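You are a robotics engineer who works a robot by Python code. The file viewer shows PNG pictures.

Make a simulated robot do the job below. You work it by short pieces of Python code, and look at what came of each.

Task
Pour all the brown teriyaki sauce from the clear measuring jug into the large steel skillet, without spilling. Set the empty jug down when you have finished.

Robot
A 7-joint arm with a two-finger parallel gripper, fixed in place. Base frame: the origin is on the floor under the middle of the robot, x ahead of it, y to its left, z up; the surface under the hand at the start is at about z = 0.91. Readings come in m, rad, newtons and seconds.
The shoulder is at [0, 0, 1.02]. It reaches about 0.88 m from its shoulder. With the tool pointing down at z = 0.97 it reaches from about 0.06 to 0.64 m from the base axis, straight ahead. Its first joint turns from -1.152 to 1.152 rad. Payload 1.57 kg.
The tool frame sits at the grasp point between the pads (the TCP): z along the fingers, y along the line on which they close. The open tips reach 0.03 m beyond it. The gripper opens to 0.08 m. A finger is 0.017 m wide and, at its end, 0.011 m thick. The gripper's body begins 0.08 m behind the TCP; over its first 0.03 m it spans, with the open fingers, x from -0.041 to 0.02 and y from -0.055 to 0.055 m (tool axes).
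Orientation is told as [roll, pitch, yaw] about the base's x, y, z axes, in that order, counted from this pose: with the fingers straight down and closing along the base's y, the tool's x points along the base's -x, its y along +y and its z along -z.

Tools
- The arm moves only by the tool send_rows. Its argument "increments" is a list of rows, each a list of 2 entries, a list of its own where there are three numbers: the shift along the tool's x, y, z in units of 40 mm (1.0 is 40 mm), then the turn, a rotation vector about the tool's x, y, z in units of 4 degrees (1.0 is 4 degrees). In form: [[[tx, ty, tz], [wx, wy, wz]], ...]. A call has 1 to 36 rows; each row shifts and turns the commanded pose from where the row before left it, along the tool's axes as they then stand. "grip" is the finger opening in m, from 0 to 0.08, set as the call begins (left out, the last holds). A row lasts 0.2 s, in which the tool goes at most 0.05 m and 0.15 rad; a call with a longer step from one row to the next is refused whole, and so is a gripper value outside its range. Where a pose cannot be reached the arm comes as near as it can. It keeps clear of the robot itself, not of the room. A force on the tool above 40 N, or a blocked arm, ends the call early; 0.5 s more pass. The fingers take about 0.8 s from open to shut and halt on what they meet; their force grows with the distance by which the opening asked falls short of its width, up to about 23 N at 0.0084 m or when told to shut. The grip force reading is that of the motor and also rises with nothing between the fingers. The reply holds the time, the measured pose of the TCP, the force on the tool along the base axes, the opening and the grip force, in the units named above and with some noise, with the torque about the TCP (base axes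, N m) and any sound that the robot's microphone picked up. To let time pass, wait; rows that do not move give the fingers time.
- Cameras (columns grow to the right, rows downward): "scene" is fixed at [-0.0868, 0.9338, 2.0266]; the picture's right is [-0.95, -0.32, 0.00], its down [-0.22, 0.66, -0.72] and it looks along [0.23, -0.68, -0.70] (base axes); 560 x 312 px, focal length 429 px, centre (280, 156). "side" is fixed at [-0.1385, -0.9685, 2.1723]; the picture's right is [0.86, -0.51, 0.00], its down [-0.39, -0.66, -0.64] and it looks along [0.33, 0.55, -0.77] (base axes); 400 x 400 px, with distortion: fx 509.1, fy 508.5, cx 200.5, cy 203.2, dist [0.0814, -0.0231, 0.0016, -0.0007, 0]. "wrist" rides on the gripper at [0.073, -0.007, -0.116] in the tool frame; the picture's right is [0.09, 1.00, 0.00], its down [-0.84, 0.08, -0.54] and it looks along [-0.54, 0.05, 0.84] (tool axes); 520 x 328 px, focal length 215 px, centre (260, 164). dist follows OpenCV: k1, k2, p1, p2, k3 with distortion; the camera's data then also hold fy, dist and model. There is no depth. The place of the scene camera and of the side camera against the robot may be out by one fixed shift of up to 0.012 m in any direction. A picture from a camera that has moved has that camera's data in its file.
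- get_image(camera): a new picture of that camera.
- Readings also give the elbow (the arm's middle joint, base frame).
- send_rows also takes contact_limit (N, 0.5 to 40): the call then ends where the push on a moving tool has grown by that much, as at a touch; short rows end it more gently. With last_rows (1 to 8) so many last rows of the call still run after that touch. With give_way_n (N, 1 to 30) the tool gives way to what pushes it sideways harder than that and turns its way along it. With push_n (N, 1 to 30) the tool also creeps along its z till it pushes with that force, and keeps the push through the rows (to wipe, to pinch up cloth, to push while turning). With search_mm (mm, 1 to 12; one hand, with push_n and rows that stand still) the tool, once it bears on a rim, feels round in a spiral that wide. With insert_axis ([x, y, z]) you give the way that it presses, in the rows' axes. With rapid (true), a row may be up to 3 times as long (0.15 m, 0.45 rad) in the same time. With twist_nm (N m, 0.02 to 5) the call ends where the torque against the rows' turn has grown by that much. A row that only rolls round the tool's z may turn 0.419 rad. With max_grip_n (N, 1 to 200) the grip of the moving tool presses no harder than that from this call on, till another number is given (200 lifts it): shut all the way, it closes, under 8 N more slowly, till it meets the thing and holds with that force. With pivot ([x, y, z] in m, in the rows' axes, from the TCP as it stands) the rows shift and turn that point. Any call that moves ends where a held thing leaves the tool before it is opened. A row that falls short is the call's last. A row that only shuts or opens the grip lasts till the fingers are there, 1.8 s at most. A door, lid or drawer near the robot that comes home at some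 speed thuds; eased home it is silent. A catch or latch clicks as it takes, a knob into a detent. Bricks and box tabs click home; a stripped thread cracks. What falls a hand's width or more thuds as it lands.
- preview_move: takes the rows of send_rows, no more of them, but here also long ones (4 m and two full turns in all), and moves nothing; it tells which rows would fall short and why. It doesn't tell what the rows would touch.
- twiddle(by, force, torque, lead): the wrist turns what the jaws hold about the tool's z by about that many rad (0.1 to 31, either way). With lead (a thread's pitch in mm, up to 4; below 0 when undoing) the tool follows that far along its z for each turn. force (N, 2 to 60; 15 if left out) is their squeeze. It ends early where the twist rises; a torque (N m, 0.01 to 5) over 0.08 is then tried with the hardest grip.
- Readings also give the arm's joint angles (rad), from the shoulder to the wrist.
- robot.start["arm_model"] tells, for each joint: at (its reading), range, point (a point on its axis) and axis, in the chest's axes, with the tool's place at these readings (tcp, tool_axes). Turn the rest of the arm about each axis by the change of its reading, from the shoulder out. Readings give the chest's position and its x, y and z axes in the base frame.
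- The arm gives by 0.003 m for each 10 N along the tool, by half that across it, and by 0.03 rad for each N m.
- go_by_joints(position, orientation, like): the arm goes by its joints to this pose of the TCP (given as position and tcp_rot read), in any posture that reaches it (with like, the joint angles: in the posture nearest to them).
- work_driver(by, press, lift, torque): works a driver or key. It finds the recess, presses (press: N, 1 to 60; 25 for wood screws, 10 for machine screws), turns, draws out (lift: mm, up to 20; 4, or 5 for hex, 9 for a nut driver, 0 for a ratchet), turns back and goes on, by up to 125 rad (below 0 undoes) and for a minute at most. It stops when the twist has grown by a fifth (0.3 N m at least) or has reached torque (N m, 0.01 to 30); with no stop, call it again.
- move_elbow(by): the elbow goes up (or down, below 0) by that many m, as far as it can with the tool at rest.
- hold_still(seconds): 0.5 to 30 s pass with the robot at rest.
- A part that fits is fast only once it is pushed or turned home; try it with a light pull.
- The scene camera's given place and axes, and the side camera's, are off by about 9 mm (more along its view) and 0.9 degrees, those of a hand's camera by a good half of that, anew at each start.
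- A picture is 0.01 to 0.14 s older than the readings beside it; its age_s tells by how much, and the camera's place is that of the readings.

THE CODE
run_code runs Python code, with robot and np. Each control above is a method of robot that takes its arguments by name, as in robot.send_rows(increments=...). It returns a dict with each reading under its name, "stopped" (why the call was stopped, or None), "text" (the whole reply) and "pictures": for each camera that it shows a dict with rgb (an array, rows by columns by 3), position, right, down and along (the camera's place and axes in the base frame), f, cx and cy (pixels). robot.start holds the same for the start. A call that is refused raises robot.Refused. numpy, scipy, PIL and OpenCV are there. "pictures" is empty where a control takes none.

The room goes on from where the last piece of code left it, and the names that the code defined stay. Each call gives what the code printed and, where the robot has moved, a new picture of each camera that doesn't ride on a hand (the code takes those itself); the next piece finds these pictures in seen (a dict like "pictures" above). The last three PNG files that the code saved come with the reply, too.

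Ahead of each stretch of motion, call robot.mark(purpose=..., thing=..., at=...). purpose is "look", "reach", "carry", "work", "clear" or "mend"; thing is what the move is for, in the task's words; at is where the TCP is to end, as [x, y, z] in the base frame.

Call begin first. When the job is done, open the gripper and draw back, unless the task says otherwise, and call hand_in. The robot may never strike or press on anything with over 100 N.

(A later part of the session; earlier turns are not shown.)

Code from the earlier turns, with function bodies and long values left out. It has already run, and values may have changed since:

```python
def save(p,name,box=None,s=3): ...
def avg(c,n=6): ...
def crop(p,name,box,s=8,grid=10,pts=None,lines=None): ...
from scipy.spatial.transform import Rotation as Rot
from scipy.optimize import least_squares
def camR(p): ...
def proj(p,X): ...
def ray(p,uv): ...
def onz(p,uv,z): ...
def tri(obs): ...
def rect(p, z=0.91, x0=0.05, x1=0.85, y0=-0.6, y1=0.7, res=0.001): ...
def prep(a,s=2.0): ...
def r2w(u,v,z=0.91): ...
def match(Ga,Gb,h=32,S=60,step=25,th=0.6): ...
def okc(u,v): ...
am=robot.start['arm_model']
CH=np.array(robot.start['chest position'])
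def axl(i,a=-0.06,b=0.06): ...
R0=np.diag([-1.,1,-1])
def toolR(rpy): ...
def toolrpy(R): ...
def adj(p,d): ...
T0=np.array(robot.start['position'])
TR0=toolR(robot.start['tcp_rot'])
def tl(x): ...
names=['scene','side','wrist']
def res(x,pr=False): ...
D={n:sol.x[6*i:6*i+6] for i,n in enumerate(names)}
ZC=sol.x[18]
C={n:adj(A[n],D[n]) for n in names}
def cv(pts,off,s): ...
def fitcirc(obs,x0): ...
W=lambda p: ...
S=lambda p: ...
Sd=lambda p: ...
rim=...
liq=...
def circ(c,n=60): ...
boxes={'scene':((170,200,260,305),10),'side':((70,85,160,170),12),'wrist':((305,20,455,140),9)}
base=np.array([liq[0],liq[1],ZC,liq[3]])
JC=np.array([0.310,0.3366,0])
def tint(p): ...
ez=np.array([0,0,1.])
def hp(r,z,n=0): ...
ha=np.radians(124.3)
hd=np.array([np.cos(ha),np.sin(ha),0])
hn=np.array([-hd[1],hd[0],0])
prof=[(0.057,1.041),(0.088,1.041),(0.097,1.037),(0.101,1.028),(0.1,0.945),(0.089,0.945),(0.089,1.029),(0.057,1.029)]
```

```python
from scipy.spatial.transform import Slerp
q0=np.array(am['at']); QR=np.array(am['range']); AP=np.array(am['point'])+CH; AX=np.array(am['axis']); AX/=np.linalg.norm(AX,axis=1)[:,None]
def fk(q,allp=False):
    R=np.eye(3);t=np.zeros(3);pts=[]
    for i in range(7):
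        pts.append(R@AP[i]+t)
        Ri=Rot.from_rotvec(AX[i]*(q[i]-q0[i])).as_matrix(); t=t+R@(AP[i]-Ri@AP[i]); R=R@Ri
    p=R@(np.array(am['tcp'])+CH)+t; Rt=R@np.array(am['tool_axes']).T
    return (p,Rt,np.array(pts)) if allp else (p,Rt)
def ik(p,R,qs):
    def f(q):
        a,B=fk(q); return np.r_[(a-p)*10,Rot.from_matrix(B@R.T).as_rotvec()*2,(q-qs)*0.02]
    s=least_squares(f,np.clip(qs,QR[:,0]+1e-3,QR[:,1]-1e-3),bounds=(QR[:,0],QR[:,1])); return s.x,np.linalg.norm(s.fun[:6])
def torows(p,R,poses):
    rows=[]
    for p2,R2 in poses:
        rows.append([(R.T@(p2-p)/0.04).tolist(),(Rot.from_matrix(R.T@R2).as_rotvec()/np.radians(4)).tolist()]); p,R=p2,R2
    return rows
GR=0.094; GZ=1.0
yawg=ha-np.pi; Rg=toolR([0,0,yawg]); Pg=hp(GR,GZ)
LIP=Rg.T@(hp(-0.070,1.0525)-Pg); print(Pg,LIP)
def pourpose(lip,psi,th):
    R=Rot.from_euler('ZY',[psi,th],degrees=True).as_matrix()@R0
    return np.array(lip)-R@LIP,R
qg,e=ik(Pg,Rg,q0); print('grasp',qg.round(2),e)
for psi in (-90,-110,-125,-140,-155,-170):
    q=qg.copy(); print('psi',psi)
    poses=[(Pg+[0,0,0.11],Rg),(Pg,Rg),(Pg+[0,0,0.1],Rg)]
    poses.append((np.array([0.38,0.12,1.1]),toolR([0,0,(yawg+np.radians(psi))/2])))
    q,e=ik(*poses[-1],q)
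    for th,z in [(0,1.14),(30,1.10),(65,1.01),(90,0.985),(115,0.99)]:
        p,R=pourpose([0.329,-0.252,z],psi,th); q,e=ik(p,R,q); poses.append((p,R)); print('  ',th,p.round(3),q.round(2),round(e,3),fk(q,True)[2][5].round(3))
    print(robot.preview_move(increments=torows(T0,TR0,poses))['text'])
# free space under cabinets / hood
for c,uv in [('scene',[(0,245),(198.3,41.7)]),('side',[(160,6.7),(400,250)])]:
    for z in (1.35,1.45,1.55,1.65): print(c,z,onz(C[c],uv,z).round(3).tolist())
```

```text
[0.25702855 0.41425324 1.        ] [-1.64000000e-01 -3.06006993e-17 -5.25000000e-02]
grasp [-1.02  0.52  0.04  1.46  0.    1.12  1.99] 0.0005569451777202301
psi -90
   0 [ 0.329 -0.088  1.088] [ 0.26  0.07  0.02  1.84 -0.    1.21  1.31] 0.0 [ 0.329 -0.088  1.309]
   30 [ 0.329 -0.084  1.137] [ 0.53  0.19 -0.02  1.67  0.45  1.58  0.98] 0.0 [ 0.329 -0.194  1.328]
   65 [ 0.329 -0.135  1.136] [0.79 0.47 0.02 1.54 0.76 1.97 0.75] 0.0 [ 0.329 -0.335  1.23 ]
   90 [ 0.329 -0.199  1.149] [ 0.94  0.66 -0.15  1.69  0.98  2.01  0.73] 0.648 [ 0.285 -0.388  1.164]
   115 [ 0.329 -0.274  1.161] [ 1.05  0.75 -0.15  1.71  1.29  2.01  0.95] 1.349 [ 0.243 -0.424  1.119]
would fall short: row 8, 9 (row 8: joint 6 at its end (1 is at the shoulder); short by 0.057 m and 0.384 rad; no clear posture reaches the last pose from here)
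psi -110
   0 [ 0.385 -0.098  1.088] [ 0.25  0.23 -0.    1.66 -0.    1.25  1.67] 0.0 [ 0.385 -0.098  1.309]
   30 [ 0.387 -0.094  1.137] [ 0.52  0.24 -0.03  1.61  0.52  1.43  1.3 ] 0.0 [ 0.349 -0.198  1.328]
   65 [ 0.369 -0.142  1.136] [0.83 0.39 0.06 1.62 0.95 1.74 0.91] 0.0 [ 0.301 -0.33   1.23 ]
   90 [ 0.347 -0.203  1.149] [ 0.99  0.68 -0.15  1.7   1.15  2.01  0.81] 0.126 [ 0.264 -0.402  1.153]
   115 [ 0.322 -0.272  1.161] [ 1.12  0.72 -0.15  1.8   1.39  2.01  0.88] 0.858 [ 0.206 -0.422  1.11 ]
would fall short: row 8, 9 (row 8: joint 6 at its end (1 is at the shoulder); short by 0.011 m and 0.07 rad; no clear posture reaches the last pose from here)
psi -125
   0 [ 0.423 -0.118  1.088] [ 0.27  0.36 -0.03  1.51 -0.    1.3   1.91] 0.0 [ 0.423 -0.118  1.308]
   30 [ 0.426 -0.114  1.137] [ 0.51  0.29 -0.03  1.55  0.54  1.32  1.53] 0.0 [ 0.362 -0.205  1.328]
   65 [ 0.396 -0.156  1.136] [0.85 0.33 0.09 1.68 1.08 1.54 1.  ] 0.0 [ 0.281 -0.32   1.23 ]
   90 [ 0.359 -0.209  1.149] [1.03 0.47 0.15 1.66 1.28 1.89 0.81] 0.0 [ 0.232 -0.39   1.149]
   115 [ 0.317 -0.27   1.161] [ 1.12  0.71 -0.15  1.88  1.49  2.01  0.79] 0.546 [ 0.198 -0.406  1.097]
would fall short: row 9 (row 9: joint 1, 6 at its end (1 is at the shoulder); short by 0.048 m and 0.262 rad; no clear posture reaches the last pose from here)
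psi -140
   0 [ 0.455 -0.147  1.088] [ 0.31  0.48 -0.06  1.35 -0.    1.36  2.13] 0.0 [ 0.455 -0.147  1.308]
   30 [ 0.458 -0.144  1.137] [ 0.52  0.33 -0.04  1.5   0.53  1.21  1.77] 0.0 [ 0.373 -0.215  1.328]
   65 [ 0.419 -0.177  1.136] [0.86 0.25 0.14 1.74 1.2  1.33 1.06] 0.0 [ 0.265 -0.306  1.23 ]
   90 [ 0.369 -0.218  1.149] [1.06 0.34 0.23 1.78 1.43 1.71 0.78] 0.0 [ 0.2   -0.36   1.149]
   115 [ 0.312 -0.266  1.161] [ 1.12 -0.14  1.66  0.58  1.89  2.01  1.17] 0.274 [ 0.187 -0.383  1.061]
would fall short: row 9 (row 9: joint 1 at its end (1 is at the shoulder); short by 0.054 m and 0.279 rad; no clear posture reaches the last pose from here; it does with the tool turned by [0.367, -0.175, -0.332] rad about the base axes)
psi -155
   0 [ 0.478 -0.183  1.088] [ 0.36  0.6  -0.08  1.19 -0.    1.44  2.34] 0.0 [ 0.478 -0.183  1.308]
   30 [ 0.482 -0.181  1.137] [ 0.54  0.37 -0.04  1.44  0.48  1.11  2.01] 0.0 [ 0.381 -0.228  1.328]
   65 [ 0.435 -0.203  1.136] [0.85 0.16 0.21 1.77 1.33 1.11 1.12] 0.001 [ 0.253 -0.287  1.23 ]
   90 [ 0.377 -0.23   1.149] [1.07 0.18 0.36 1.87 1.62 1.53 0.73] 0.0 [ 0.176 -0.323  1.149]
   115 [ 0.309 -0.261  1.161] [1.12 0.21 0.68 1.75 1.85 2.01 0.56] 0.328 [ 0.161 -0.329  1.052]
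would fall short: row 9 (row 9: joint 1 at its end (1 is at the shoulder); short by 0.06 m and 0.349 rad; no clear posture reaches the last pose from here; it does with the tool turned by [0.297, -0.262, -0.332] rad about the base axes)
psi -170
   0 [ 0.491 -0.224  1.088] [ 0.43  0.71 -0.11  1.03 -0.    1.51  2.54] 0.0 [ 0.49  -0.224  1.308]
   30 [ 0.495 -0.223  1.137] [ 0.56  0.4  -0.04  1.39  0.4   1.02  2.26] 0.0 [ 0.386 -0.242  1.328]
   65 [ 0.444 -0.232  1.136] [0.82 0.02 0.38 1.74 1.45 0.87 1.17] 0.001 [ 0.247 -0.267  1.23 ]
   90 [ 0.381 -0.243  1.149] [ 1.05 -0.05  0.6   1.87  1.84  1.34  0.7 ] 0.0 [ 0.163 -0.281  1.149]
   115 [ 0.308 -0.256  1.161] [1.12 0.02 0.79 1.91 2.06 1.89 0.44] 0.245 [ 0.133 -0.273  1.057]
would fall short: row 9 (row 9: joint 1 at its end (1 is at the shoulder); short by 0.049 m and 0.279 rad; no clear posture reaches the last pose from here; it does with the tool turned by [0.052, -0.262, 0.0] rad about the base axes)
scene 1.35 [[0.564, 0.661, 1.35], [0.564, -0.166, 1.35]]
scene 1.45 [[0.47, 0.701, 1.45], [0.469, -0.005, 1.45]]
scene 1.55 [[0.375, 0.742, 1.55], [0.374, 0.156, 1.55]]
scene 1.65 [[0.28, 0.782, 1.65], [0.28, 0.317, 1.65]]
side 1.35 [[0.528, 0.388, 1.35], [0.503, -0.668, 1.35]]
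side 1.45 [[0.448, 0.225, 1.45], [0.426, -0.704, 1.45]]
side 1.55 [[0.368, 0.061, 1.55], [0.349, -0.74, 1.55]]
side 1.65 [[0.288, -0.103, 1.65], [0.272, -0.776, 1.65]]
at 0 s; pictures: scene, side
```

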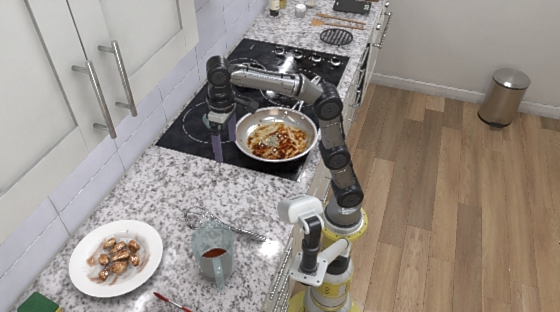

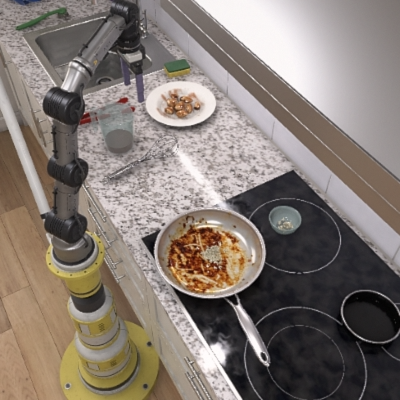

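```python
def setgrasp(al,r=0.093,z=1.003):
    global Rg,Pg,LIP,RJ
    Rj=Rot.from_euler('Z',yawg).as_matrix()
    Rg=Rj@Rot.from_euler('Y',-al,degrees=True).as_matrix()@R0; Pg=hp(r,z)
    LIP=Rg.T@(hp(-0.070,1.0525)-Pg); RJ=Rj.T@Rg
def pourpose(lip,psi,th):
    R=Rot.from_euler('ZY',[psi,th],degrees=True).as_matrix()@RJ
    return np.array(lip)-R@LIP,R
for al in (0,6,10):
    setgrasp(al); qg,e=ik(Pg,Rg,q0); print('al',al,qg.round(2),e)
    for lip in ([0.345,-0.23],[0.355,-0.215]):
      for psi in (-125,-140,-155,-170,-185):
        q,e=ik(np.array([0.38,0.12,1.1]),toolR([0,0,(yawg+np.radians(psi))/2]),qg); last=None
        for th in list(range(0,100,20))+list(range(100,150,4)):
            z=np.interp(th,[0,30,65,90,115,140],[1.14,1.1,1.01,0.985,0.99,1.03])
            p,R=pourpose(lip+[z],psi,th); q,e=ik(p,R,q)
            if e>0.005: break
            last=(th,q.round(2),fk(q,True)[2][5].round(3))
        print('  ',lip,psi,last)
```

```text
al 0 [-1.01  0.52  0.03  1.46  0.    1.13  1.99] 0.000553270493979323
   [0.345, -0.23] -125 (100, array([1.04, 0.51, 0.18, 1.67, 1.39, 1.99, 0.78]), array([ 0.232, -0.392,  1.118]))
   [0.345, -0.23] -140 (108, array([1.11, 0.41, 0.3 , 1.81, 1.57, 1.96, 0.66]), array([ 0.181, -0.367,  1.091]))
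   [0.345, -0.23] -155 (104, array([1.11, 0.21, 0.43, 1.93, 1.73, 1.76, 0.59]), array([ 0.158, -0.317,  1.104]))
   [0.345, -0.23] -170 (108, array([ 1.1 , -0.03,  0.71,  1.95,  1.98,  1.71,  0.49]), array([ 0.135, -0.267,  1.091]))
   [0.345, -0.23] -185 (136, array([ 1.09, -0.63,  1.61,  1.61,  2.44,  2.01,  0.5 ]), array([ 0.11 , -0.209,  1.013]))
   [0.355, -0.215] -125 (100, array([1.  , 0.49, 0.19, 1.69, 1.41, 1.96, 0.77]), array([ 0.242, -0.377,  1.118]))
   [0.355, -0.215] -140 (116, array([ 1.1 , -0.19,  1.55,  0.85,  1.83,  2.01,  1.05]), array([ 0.182, -0.36 ,  1.063]))
   [0.355, -0.215] -155 (112, array([1.1 , 0.22, 0.5 , 1.93, 1.78, 1.89, 0.52]), array([ 0.156, -0.308,  1.076]))
   [0.355, -0.215] -170 (124, array([ 1.12, -0.09,  0.97,  1.86,  2.07,  2.01,  0.43]), array([ 0.125, -0.256,  1.044]))
   [0.355, -0.215] -185 (136, array([ 1.02, -0.7 ,  1.66,  1.62,  2.49,  1.97,  0.48]), array([ 0.12 , -0.194,  1.013]))
al 6 [-1.06  0.55  0.03  1.42 -0.1   1.19  2.07] 0.0005651702659893054
   [0.345, -0.23] -125 (104, array([1.06, 0.51, 0.17, 1.65, 1.36, 1.99, 0.8 ]), array([ 0.224, -0.402,  1.127]))
   [0.345, -0.23] -140 (104, array([1.1 , 0.36, 0.26, 1.8 , 1.49, 1.83, 0.73]), array([ 0.184, -0.365,  1.127]))
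   [0.345, -0.23] -155 (100, array([1.09, 0.16, 0.37, 1.92, 1.65, 1.6 , 0.69]), array([ 0.164, -0.315,  1.141]))
   [0.345, -0.23] -170 (104, array([ 1.09, -0.09,  0.65,  1.95,  1.9 ,  1.51,  0.6 ]), array([ 0.138, -0.267,  1.127]))
   [0.345, -0.23] -185 (120, array([ 1.1 , -0.66,  1.38,  1.75,  2.25,  1.59,  0.55]), array([ 0.105, -0.209,  1.074]))
   [0.355, -0.215] -125 (104, array([1.03, 0.49, 0.18, 1.67, 1.38, 1.96, 0.79]), array([ 0.234, -0.387,  1.127]))
   [0.355, -0.215] -140 (112, array([1.11, 0.38, 0.31, 1.82, 1.55, 1.93, 0.66]), array([ 0.181, -0.361,  1.098]))
   [0.355, -0.215] -155 (108, array([1.1 , 0.16, 0.45, 1.94, 1.72, 1.73, 0.6 ]), array([ 0.156, -0.308,  1.113]))
   [0.355, -0.215] -170 (112, array([ 1.1 , -0.13,  0.78,  1.95,  1.97,  1.66,  0.52]), array([ 0.131, -0.255,  1.098]))
   [0.355, -0.215] -185 (140, array([ 1.08, -0.76,  1.66,  1.66,  2.44,  1.94,  0.52]), array([ 0.104, -0.193,  1.019]))
al 10 [-1.08  0.57  0.03  1.39 -0.16  1.24  2.12] 0.00056819189012171
   [0.345, -0.23] -125 (108, array([ 1.08,  0.61, -0.01,  1.72,  1.34,  2.01,  0.8 ]), array([ 0.217, -0.412,  1.128]))
   [0.345, -0.23] -140 (104, array([1.11, 0.34, 0.24, 1.79, 1.45, 1.78, 0.76]), array([ 0.183, -0.366,  1.142]))
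   [0.345, -0.23] -155 (100, array([1.09, 0.14, 0.35, 1.91, 1.6 , 1.54, 0.74]), array([ 0.163, -0.315,  1.156]))
   [0.345, -0.23] -170 (104, array([ 1.1 , -0.12,  0.63,  1.94,  1.85,  1.44,  0.66]), array([ 0.136, -0.267,  1.143]))
   [0.345, -0.23] -185 None
   [0.355, -0.215] -125 (108, array([1.05, 0.5 , 0.18, 1.65, 1.36, 1.98, 0.8 ]), array([ 0.228, -0.397,  1.128]))
   [0.355, -0.215] -140 (112, array([1.12, 0.36, 0.29, 1.81, 1.51, 1.89, 0.69]), array([ 0.178, -0.364,  1.113]))
   [0.355, -0.215] -155 (108, array([1.11, 0.14, 0.43, 1.94, 1.67, 1.67, 0.65]), array([ 0.154, -0.309,  1.128]))
   [0.355, -0.215] -170 (112, array([ 1.11, -0.17,  0.78,  1.94,  1.92,  1.59,  0.57]), array([ 0.127, -0.255,  1.113]))
   [0.355, -0.215] -185 None
at 0 s; pictures: none, as the robot has not moved
```

```python
setgrasp(0,0.094,1.003)
for psi,lip in [(-175,[0.352,-0.22]),(-183,[0.35,-0.228]),(-192,[0.35,-0.24])]:
    poses=[(Pg+[0,0,0.11],Rg),(Pg,Rg),(Pg+[0,0,0.11],Rg),(np.array([0.36,0.15,1.11]),toolR([0,0,np.radians(-95)])),(np.array([0.42,-0.05,1.11]),toolR([0,0,np.radians(-130)]))]
    poses.append(pourpose(lip+[1.11],psi+20,30))
    for th,z in [(55,1.04),(65,1.01),(90,0.985),(105,0.985),(115,0.99),(122,0.995)]: poses.append(pourpose(lip+[z],psi,th))
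    r=robot.preview_move(increments=torows(T0,TR0,poses)); print(psi,{k:v for k,v in r.items() if k!='pictures'})
```

```text
-175 {'stopped': None, 'text': 'every row is in reach', 'every row is in reach': ''}
-183 {'stopped': None, 'text': 'every row is in reach', 'every row is in reach': ''}
-192 {'stopped': None, 'text': 'every row is in reach', 'every row is in reach': ''}
at 0 s; pictures: scene, side
```

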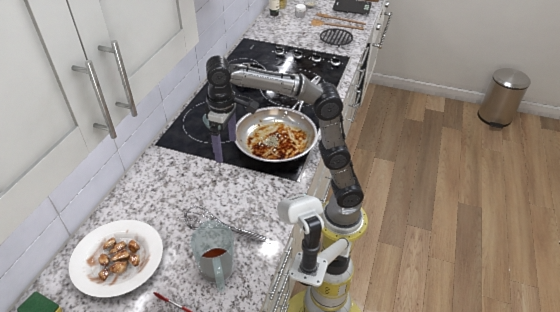

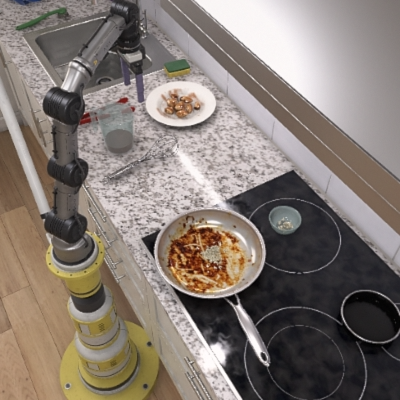

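```python
cmd=[T0.copy(),TR0.copy()]
def ease(n): 
    t=np.arange(1,n+1)/n; return t*t*(3-2*t)
def bez(ctrl,s):
    c=np.array(ctrl,float)
    while len(c)>1: c=c[:-1]*(1-s)+c[1:]*s
    return c[0]
def path(ctrl,R1,n,rend=1.0):
    sl=Slerp([0,1],Rot.from_matrix([cmd[1],R1]))
    return [(bez([cmd[0]]+list(ctrl),s),sl(min(1,s/rend)).as_matrix()) for s in ease(n)]
def send(poses,**k):
    global last
    rows=torows(cmd[0],cmd[1],poses)
    last=robot.send_rows(increments=rows,**k)
    cmd[0],cmd[1]=poses[-1][0].copy(),poses[-1][1].copy()
    print(last['text']); print('aim',cmd[0].round(4),toolrpy(cmd[1]).round(3),'rot err',Rot.from_matrix(toolR(last['tcp_rot'])@cmd[1].T).as_rotvec().round(3))
    return last
def cam(c,n=3): return adj(avg(c,n),D[c])
pre=Pg+[0,0,0.09]
poses=path([Pg+[0.02,-0.1,0.235],Pg+[0,0,0.18],pre],Rg,14,0.9)
print(robot.preview_move(increments=torows(*cmd,poses))['text'])
robot.mark(purpose='reach',thing='clear measuring jug',at=Pg.tolist())
send(poses,grip=0.05)
w1=cam('wrist')
L=[proj(w1,[hp(r,z,k) for r,z in prof]) for k in (-0.01,0.01)]+[proj(w1,circ(k)) for k in (rim,liq)]
crop(w1,'a.png',(130,40,390,290),5,20,lines=L); crop(w1,'b.png',(130,40,390,290),5,20)
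```

```text
every row is in reach
clock: 3.2
position: [0.2584, 0.4147, 1.0934]
tcp_rot: [0.003, -0.001, -0.975]
wrist_force: [-0.1, 0.3, 0.6]
torque: [-0.02, 0.01, 0.01]
gripper_width: 0.0501
finger_force: 0.1
joint angles: [-1.016, 0.513, -0.061, 1.285, -0.003, 1.403, 1.99]
elbow: [0.1039, 0.1674, 1.3363]
joints allow a turn about the tool's z of: [0.873, -4.887]
chest position: [0.0002, -0.0002, 1.0192]
chest axes: [[1.0, 0.0, 0.0], [0.0, 1.0, 0.0], [0.0, 0.0, 1.0]]
aim [0.257  0.4143 1.093 ] [ 0.     0.    -0.972] rot err [ 0.001 -0.003 -0.003]
at 3 s; pictures: scene, side, a.png, b.png
```

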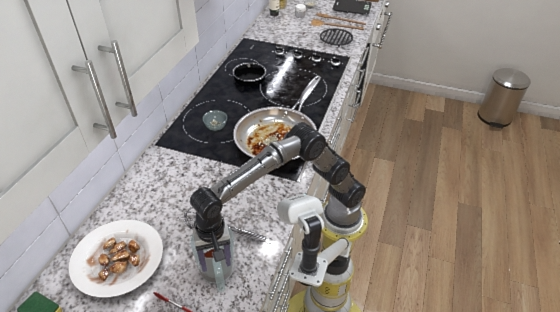

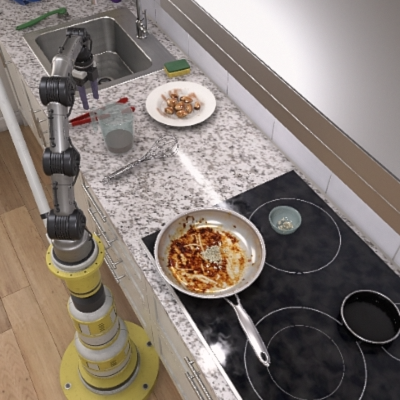

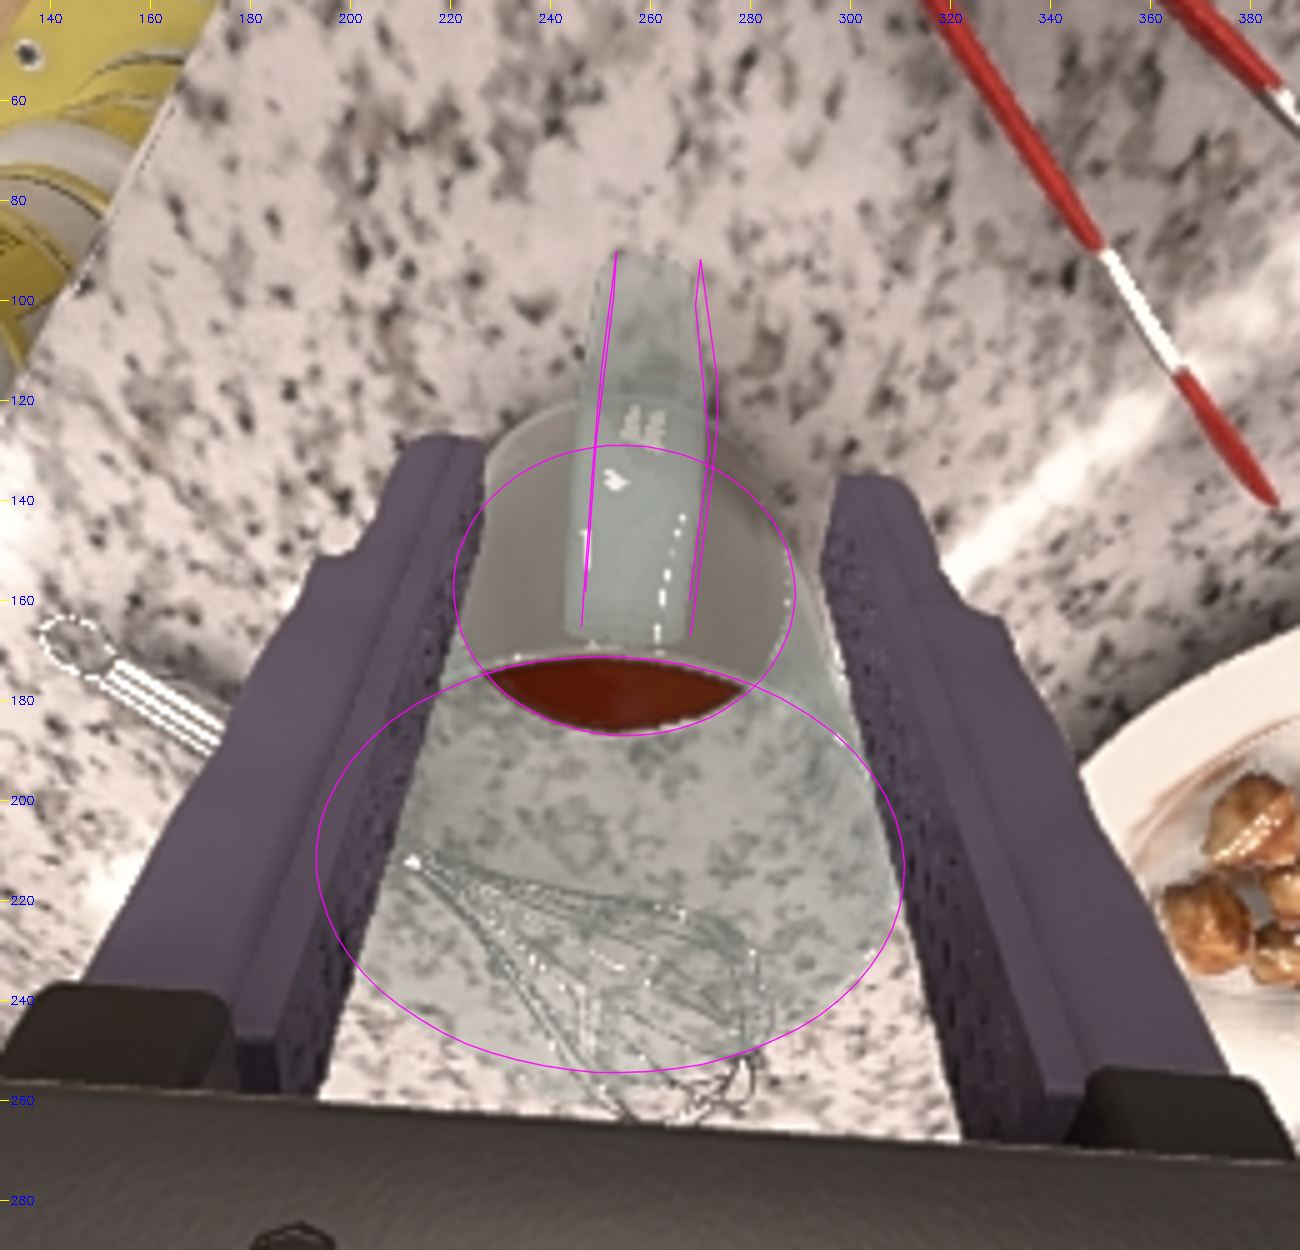

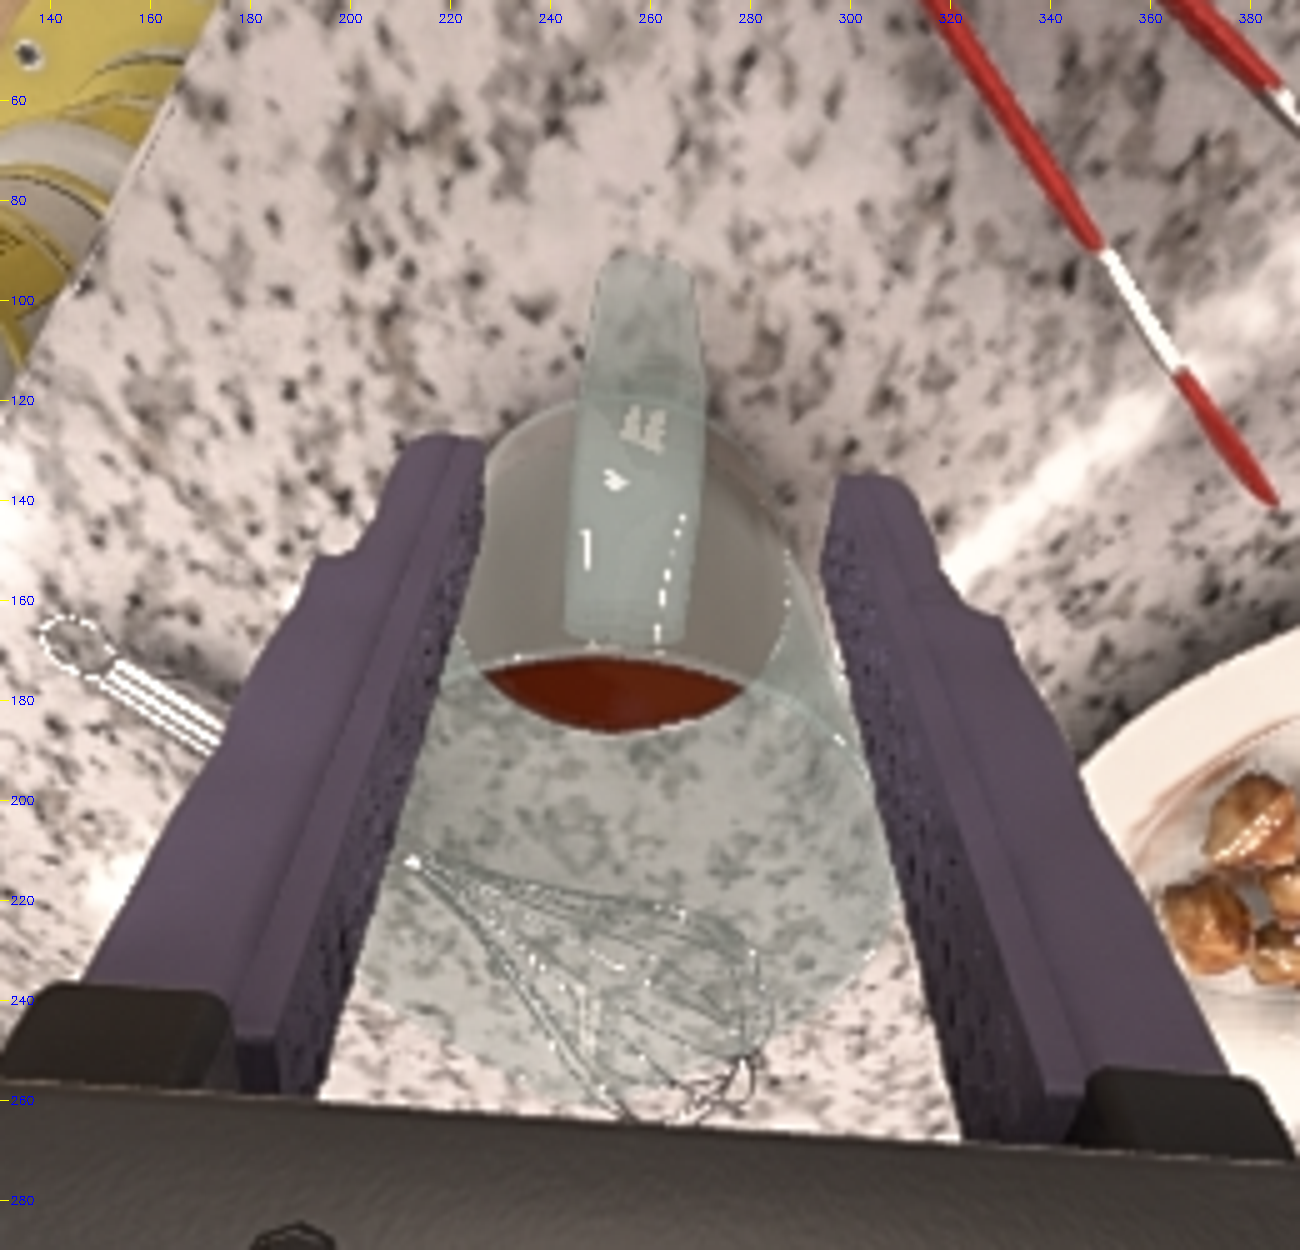

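```python
JC=JC-0.002*Rg[:,1]; rim[:2]=JC[:2]; liq[:2]=JC[:2]
setgrasp(0,0.094,1.003)
aim=Pg-0.001*Rg[:,1]
send(path([aim],Rg,7))
w2=cam('wrist')
L=[proj(w2,[hp(r,z,k) for r,z in prof]) for k in (-0.01,0.01)]+[proj(w2,circ(k)) for k in (rim,liq)]
crop(w2,'a.png',(130,60,390,300),4,20,lines=L); crop(w2,'b.png',(130,60,390,300),4,20)
s2=cam('side'); crop(s2,'c.png',(60,70,150,165),10)
```

```text
clock: 5.1
position: [0.2557, 0.4128, 1.0033]
tcp_rot: [0.003, -0.001, -0.973]
wrist_force: [0.8, 0.2, -0.2]
torque: [0.02, 0.01, 0.02]
gripper_width: 0.0501
finger_force: 0.0
joint angles: [-1.019, 0.501, 0.059, 1.457, -0.003, 1.124, 1.993]
elbow: [0.1118, 0.1783, 1.3222]
joints allow a turn about the tool's z of: [0.873, -4.887]
chest position: [0.0002, -0.0002, 1.0192]
chest axes: [[1.0, 0.0, 0.0], [0.0, 1.0, 0.0], [0.0, 0.0, 1.0]]
aim [0.2546 0.4126 1.003 ] [ 0.     0.    -0.972] rot err [ 0.001 -0.003 -0.001]
at 5 s; pictures: scene, side, a.png, b.png, c.png
```

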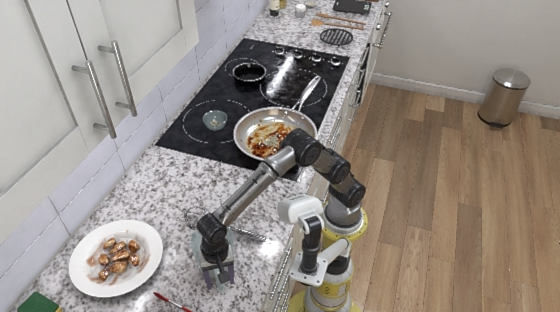

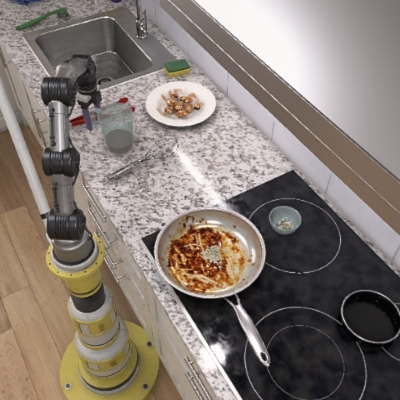

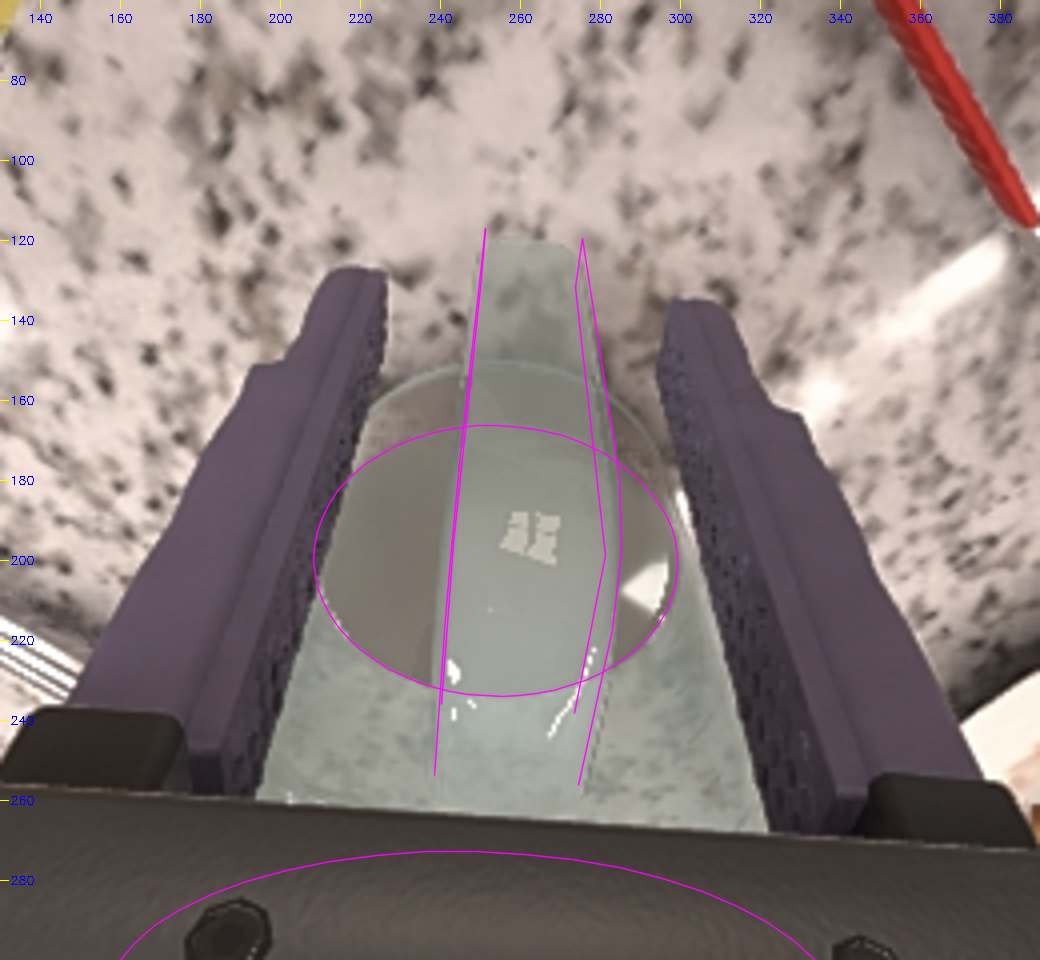

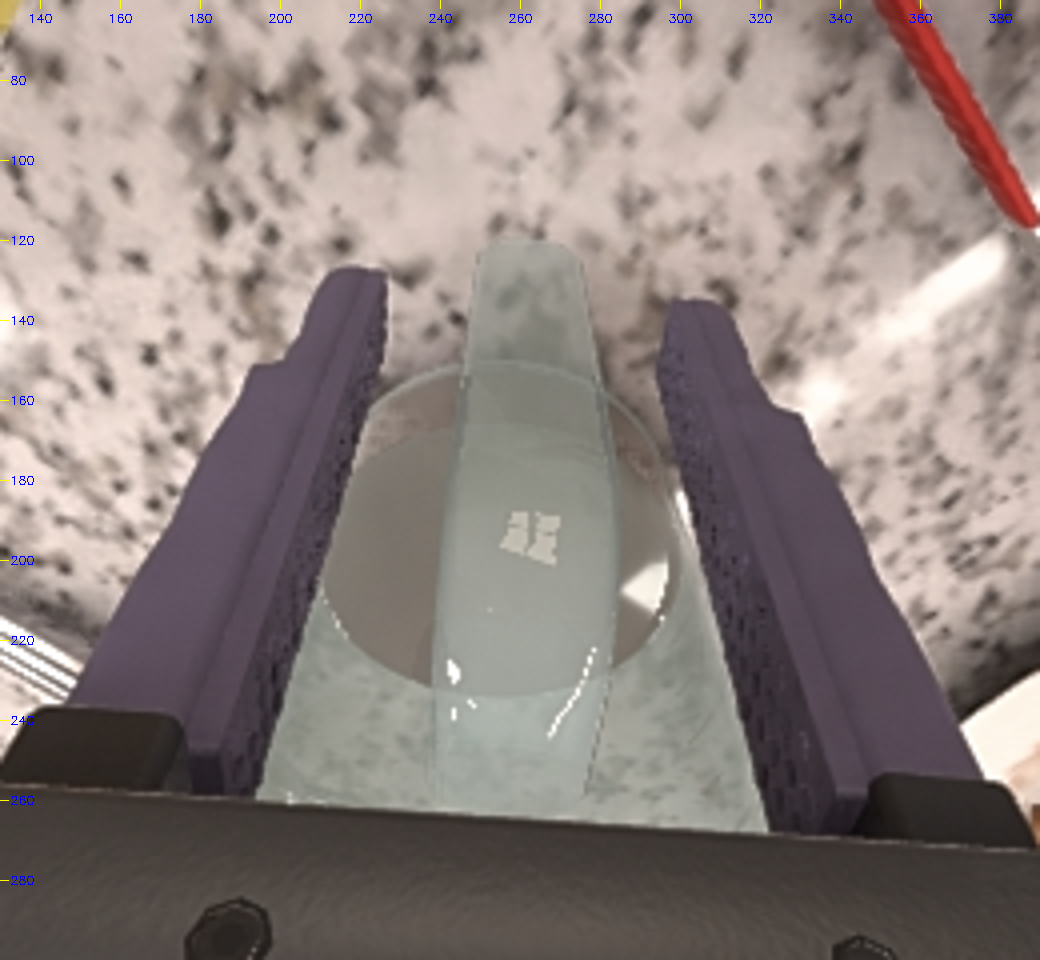

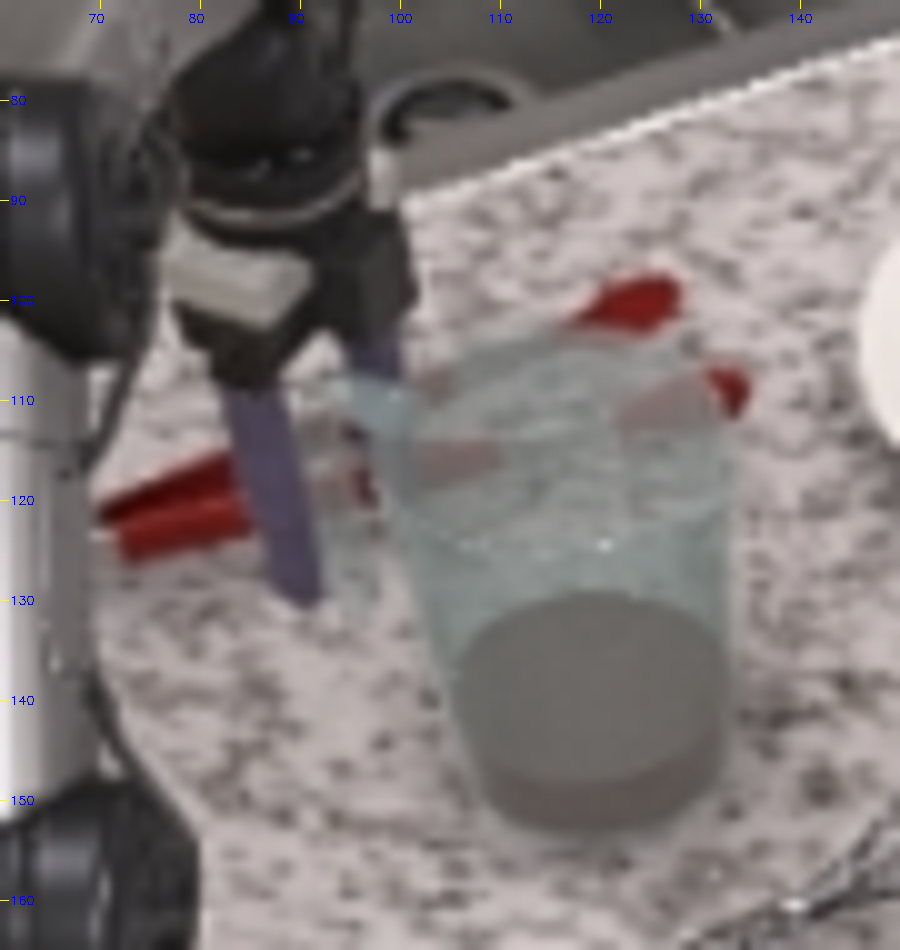

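```python
send([(cmd[0],cmd[1])],grip=0.0)
grasp=[cmd[0].copy(),cmd[1].copy()]; graspm=[np.array(last['position']),toolR(last['tcp_rot'])]
w3=cam('wrist'); crop(w3,'a.png',(130,60,390,300),4,20)
```

```text
clock: 5.8
position: [0.2559, 0.4126, 1.0032]
tcp_rot: [-0.002, -0.002, -0.971]
wrist_force: [0.0, -0.4, 0.4]
mean force: [0.25, -0.28, 0.09]
torque: [-0.02, 0.03, 0.04]
gripper_width: 0.0219
finger_force: 23.3
joint angles: [-1.018, 0.503, 0.059, 1.456, -0.002, 1.126, 1.99]
elbow: [0.1118, 0.1783, 1.3222]
joints allow a turn about the tool's z of: [0.873, -4.887]
chest position: [0.0002, -0.0002, 1.0192]
chest axes: [[1.0, 0.0, 0.0], [0.0, 1.0, 0.0], [0.0, 0.0, 1.0]]
aim [0.2546 0.4126 1.003 ] [ 0.     0.    -0.972] rot err [-0.003  0.001  0.001]
at 6 s; pictures: scene, side, a.png
```

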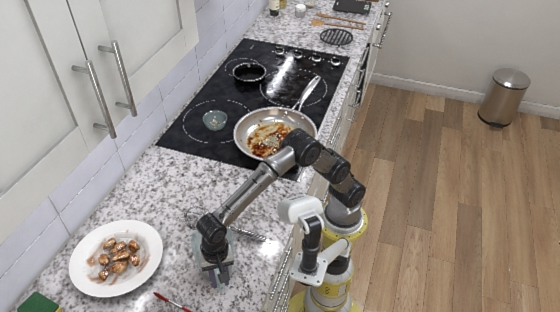

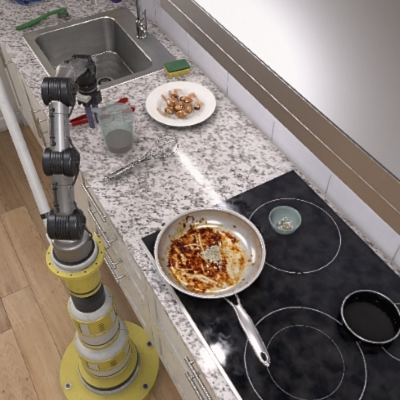

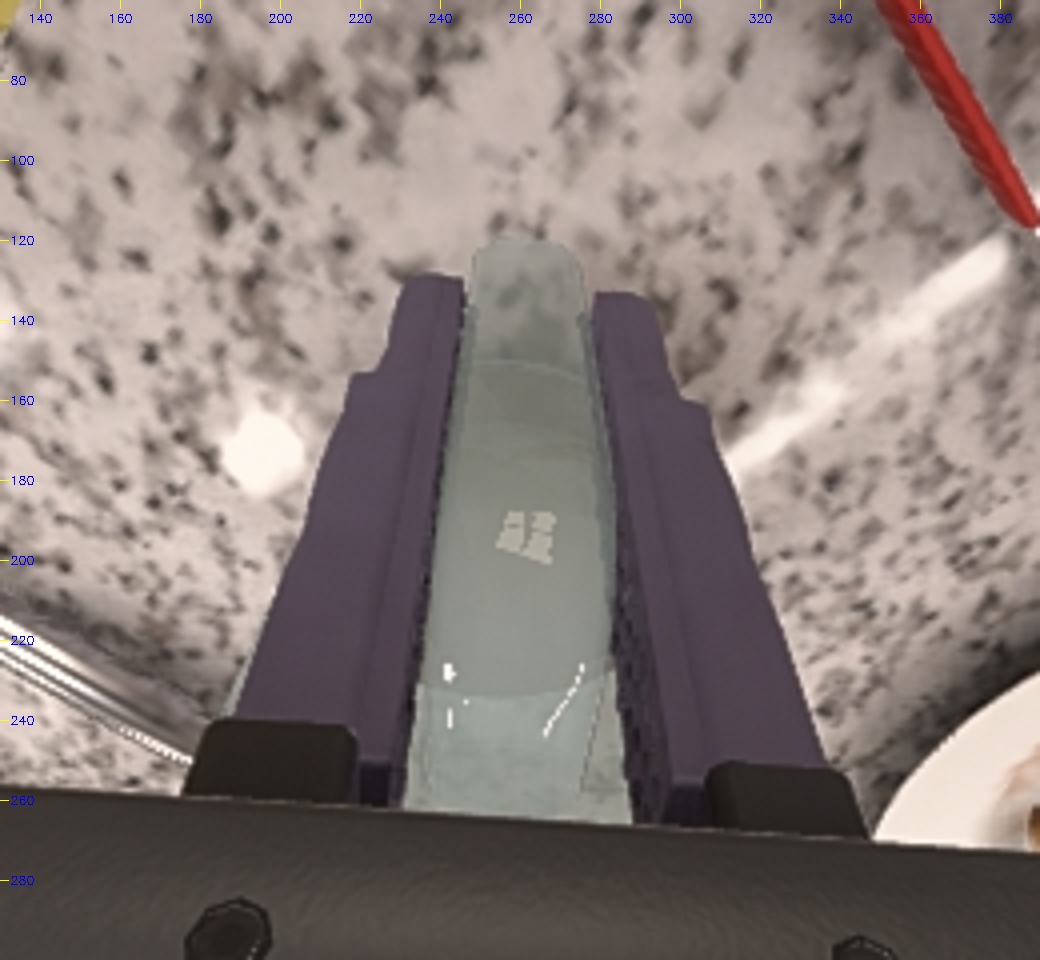

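```python
robot.mark(purpose='carry',thing='clear measuring jug',at=(grasp[0]+[0,0,0.05]).tolist())
ps=path([grasp[0]+[0,0,0.05]],Rg,6); send(ps+[ps[-1]]*2)
def jugl(r=None,withliq=False):
    r=r or last; p=np.array(r['position']); R=toolR(r['tcp_rot'])
    Ls=[circ(rim),circ([JC[0],JC[1],ZC,0.049]),np.array([hp(a,b) for a,b in prof]),np.array([hp(-0.059,1.0525),hp(-0.07,1.0525)])]
    if withliq: Ls.append(circ(liq))
    return [(L-graspm[0])@graspm[1]@R.T+p for L in Ls]
def look(half=55,s=9):
    out={}
    for c,n in (('scene','b'),('side','c')):
        p=cam(c); L=[proj(p,l) for l in jugl()]; m=np.vstack(L[:2]).mean(0).astype(int); out[c]=p
        crop(p,n+'.png',(m[0]-half,m[1]-half,m[0]+half,m[1]+half),s,lines=L)
    return out
w4=cam('wrist'); crop(w4,'a.png',(130,60,390,300),4,20); o=look()
```

```text
clock: 7.5
position: [0.2539, 0.4153, 1.0535]
tcp_rot: [0.005, -0.003, -0.975]
wrist_force: [0.5, -0.3, -3.7]
mean force: [-0.42, -0.76, -3.76]
torque: [0.28, 0.2, 0.03]
gripper_width: 0.0218
finger_force: 23.0
joint angles: [-1.025, 0.487, 0.005, 1.377, -0.003, 1.271, 1.998]
elbow: [0.1048, 0.1708, 1.332]
joints allow a turn about the tool's z of: [0.873, -4.887]
chest position: [0.0002, -0.0002, 1.0192]
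chest axes: [[1.0, 0.0, 0.0], [0.0, 1.0, 0.0], [0.0, 0.0, 1.0]]
aim [0.2546 0.4126 1.053 ] [ 0.     0.    -0.972] rot err [ 0.    -0.006 -0.003]
at 8 s; pictures: scene, side, a.png, b.png, c.png
```

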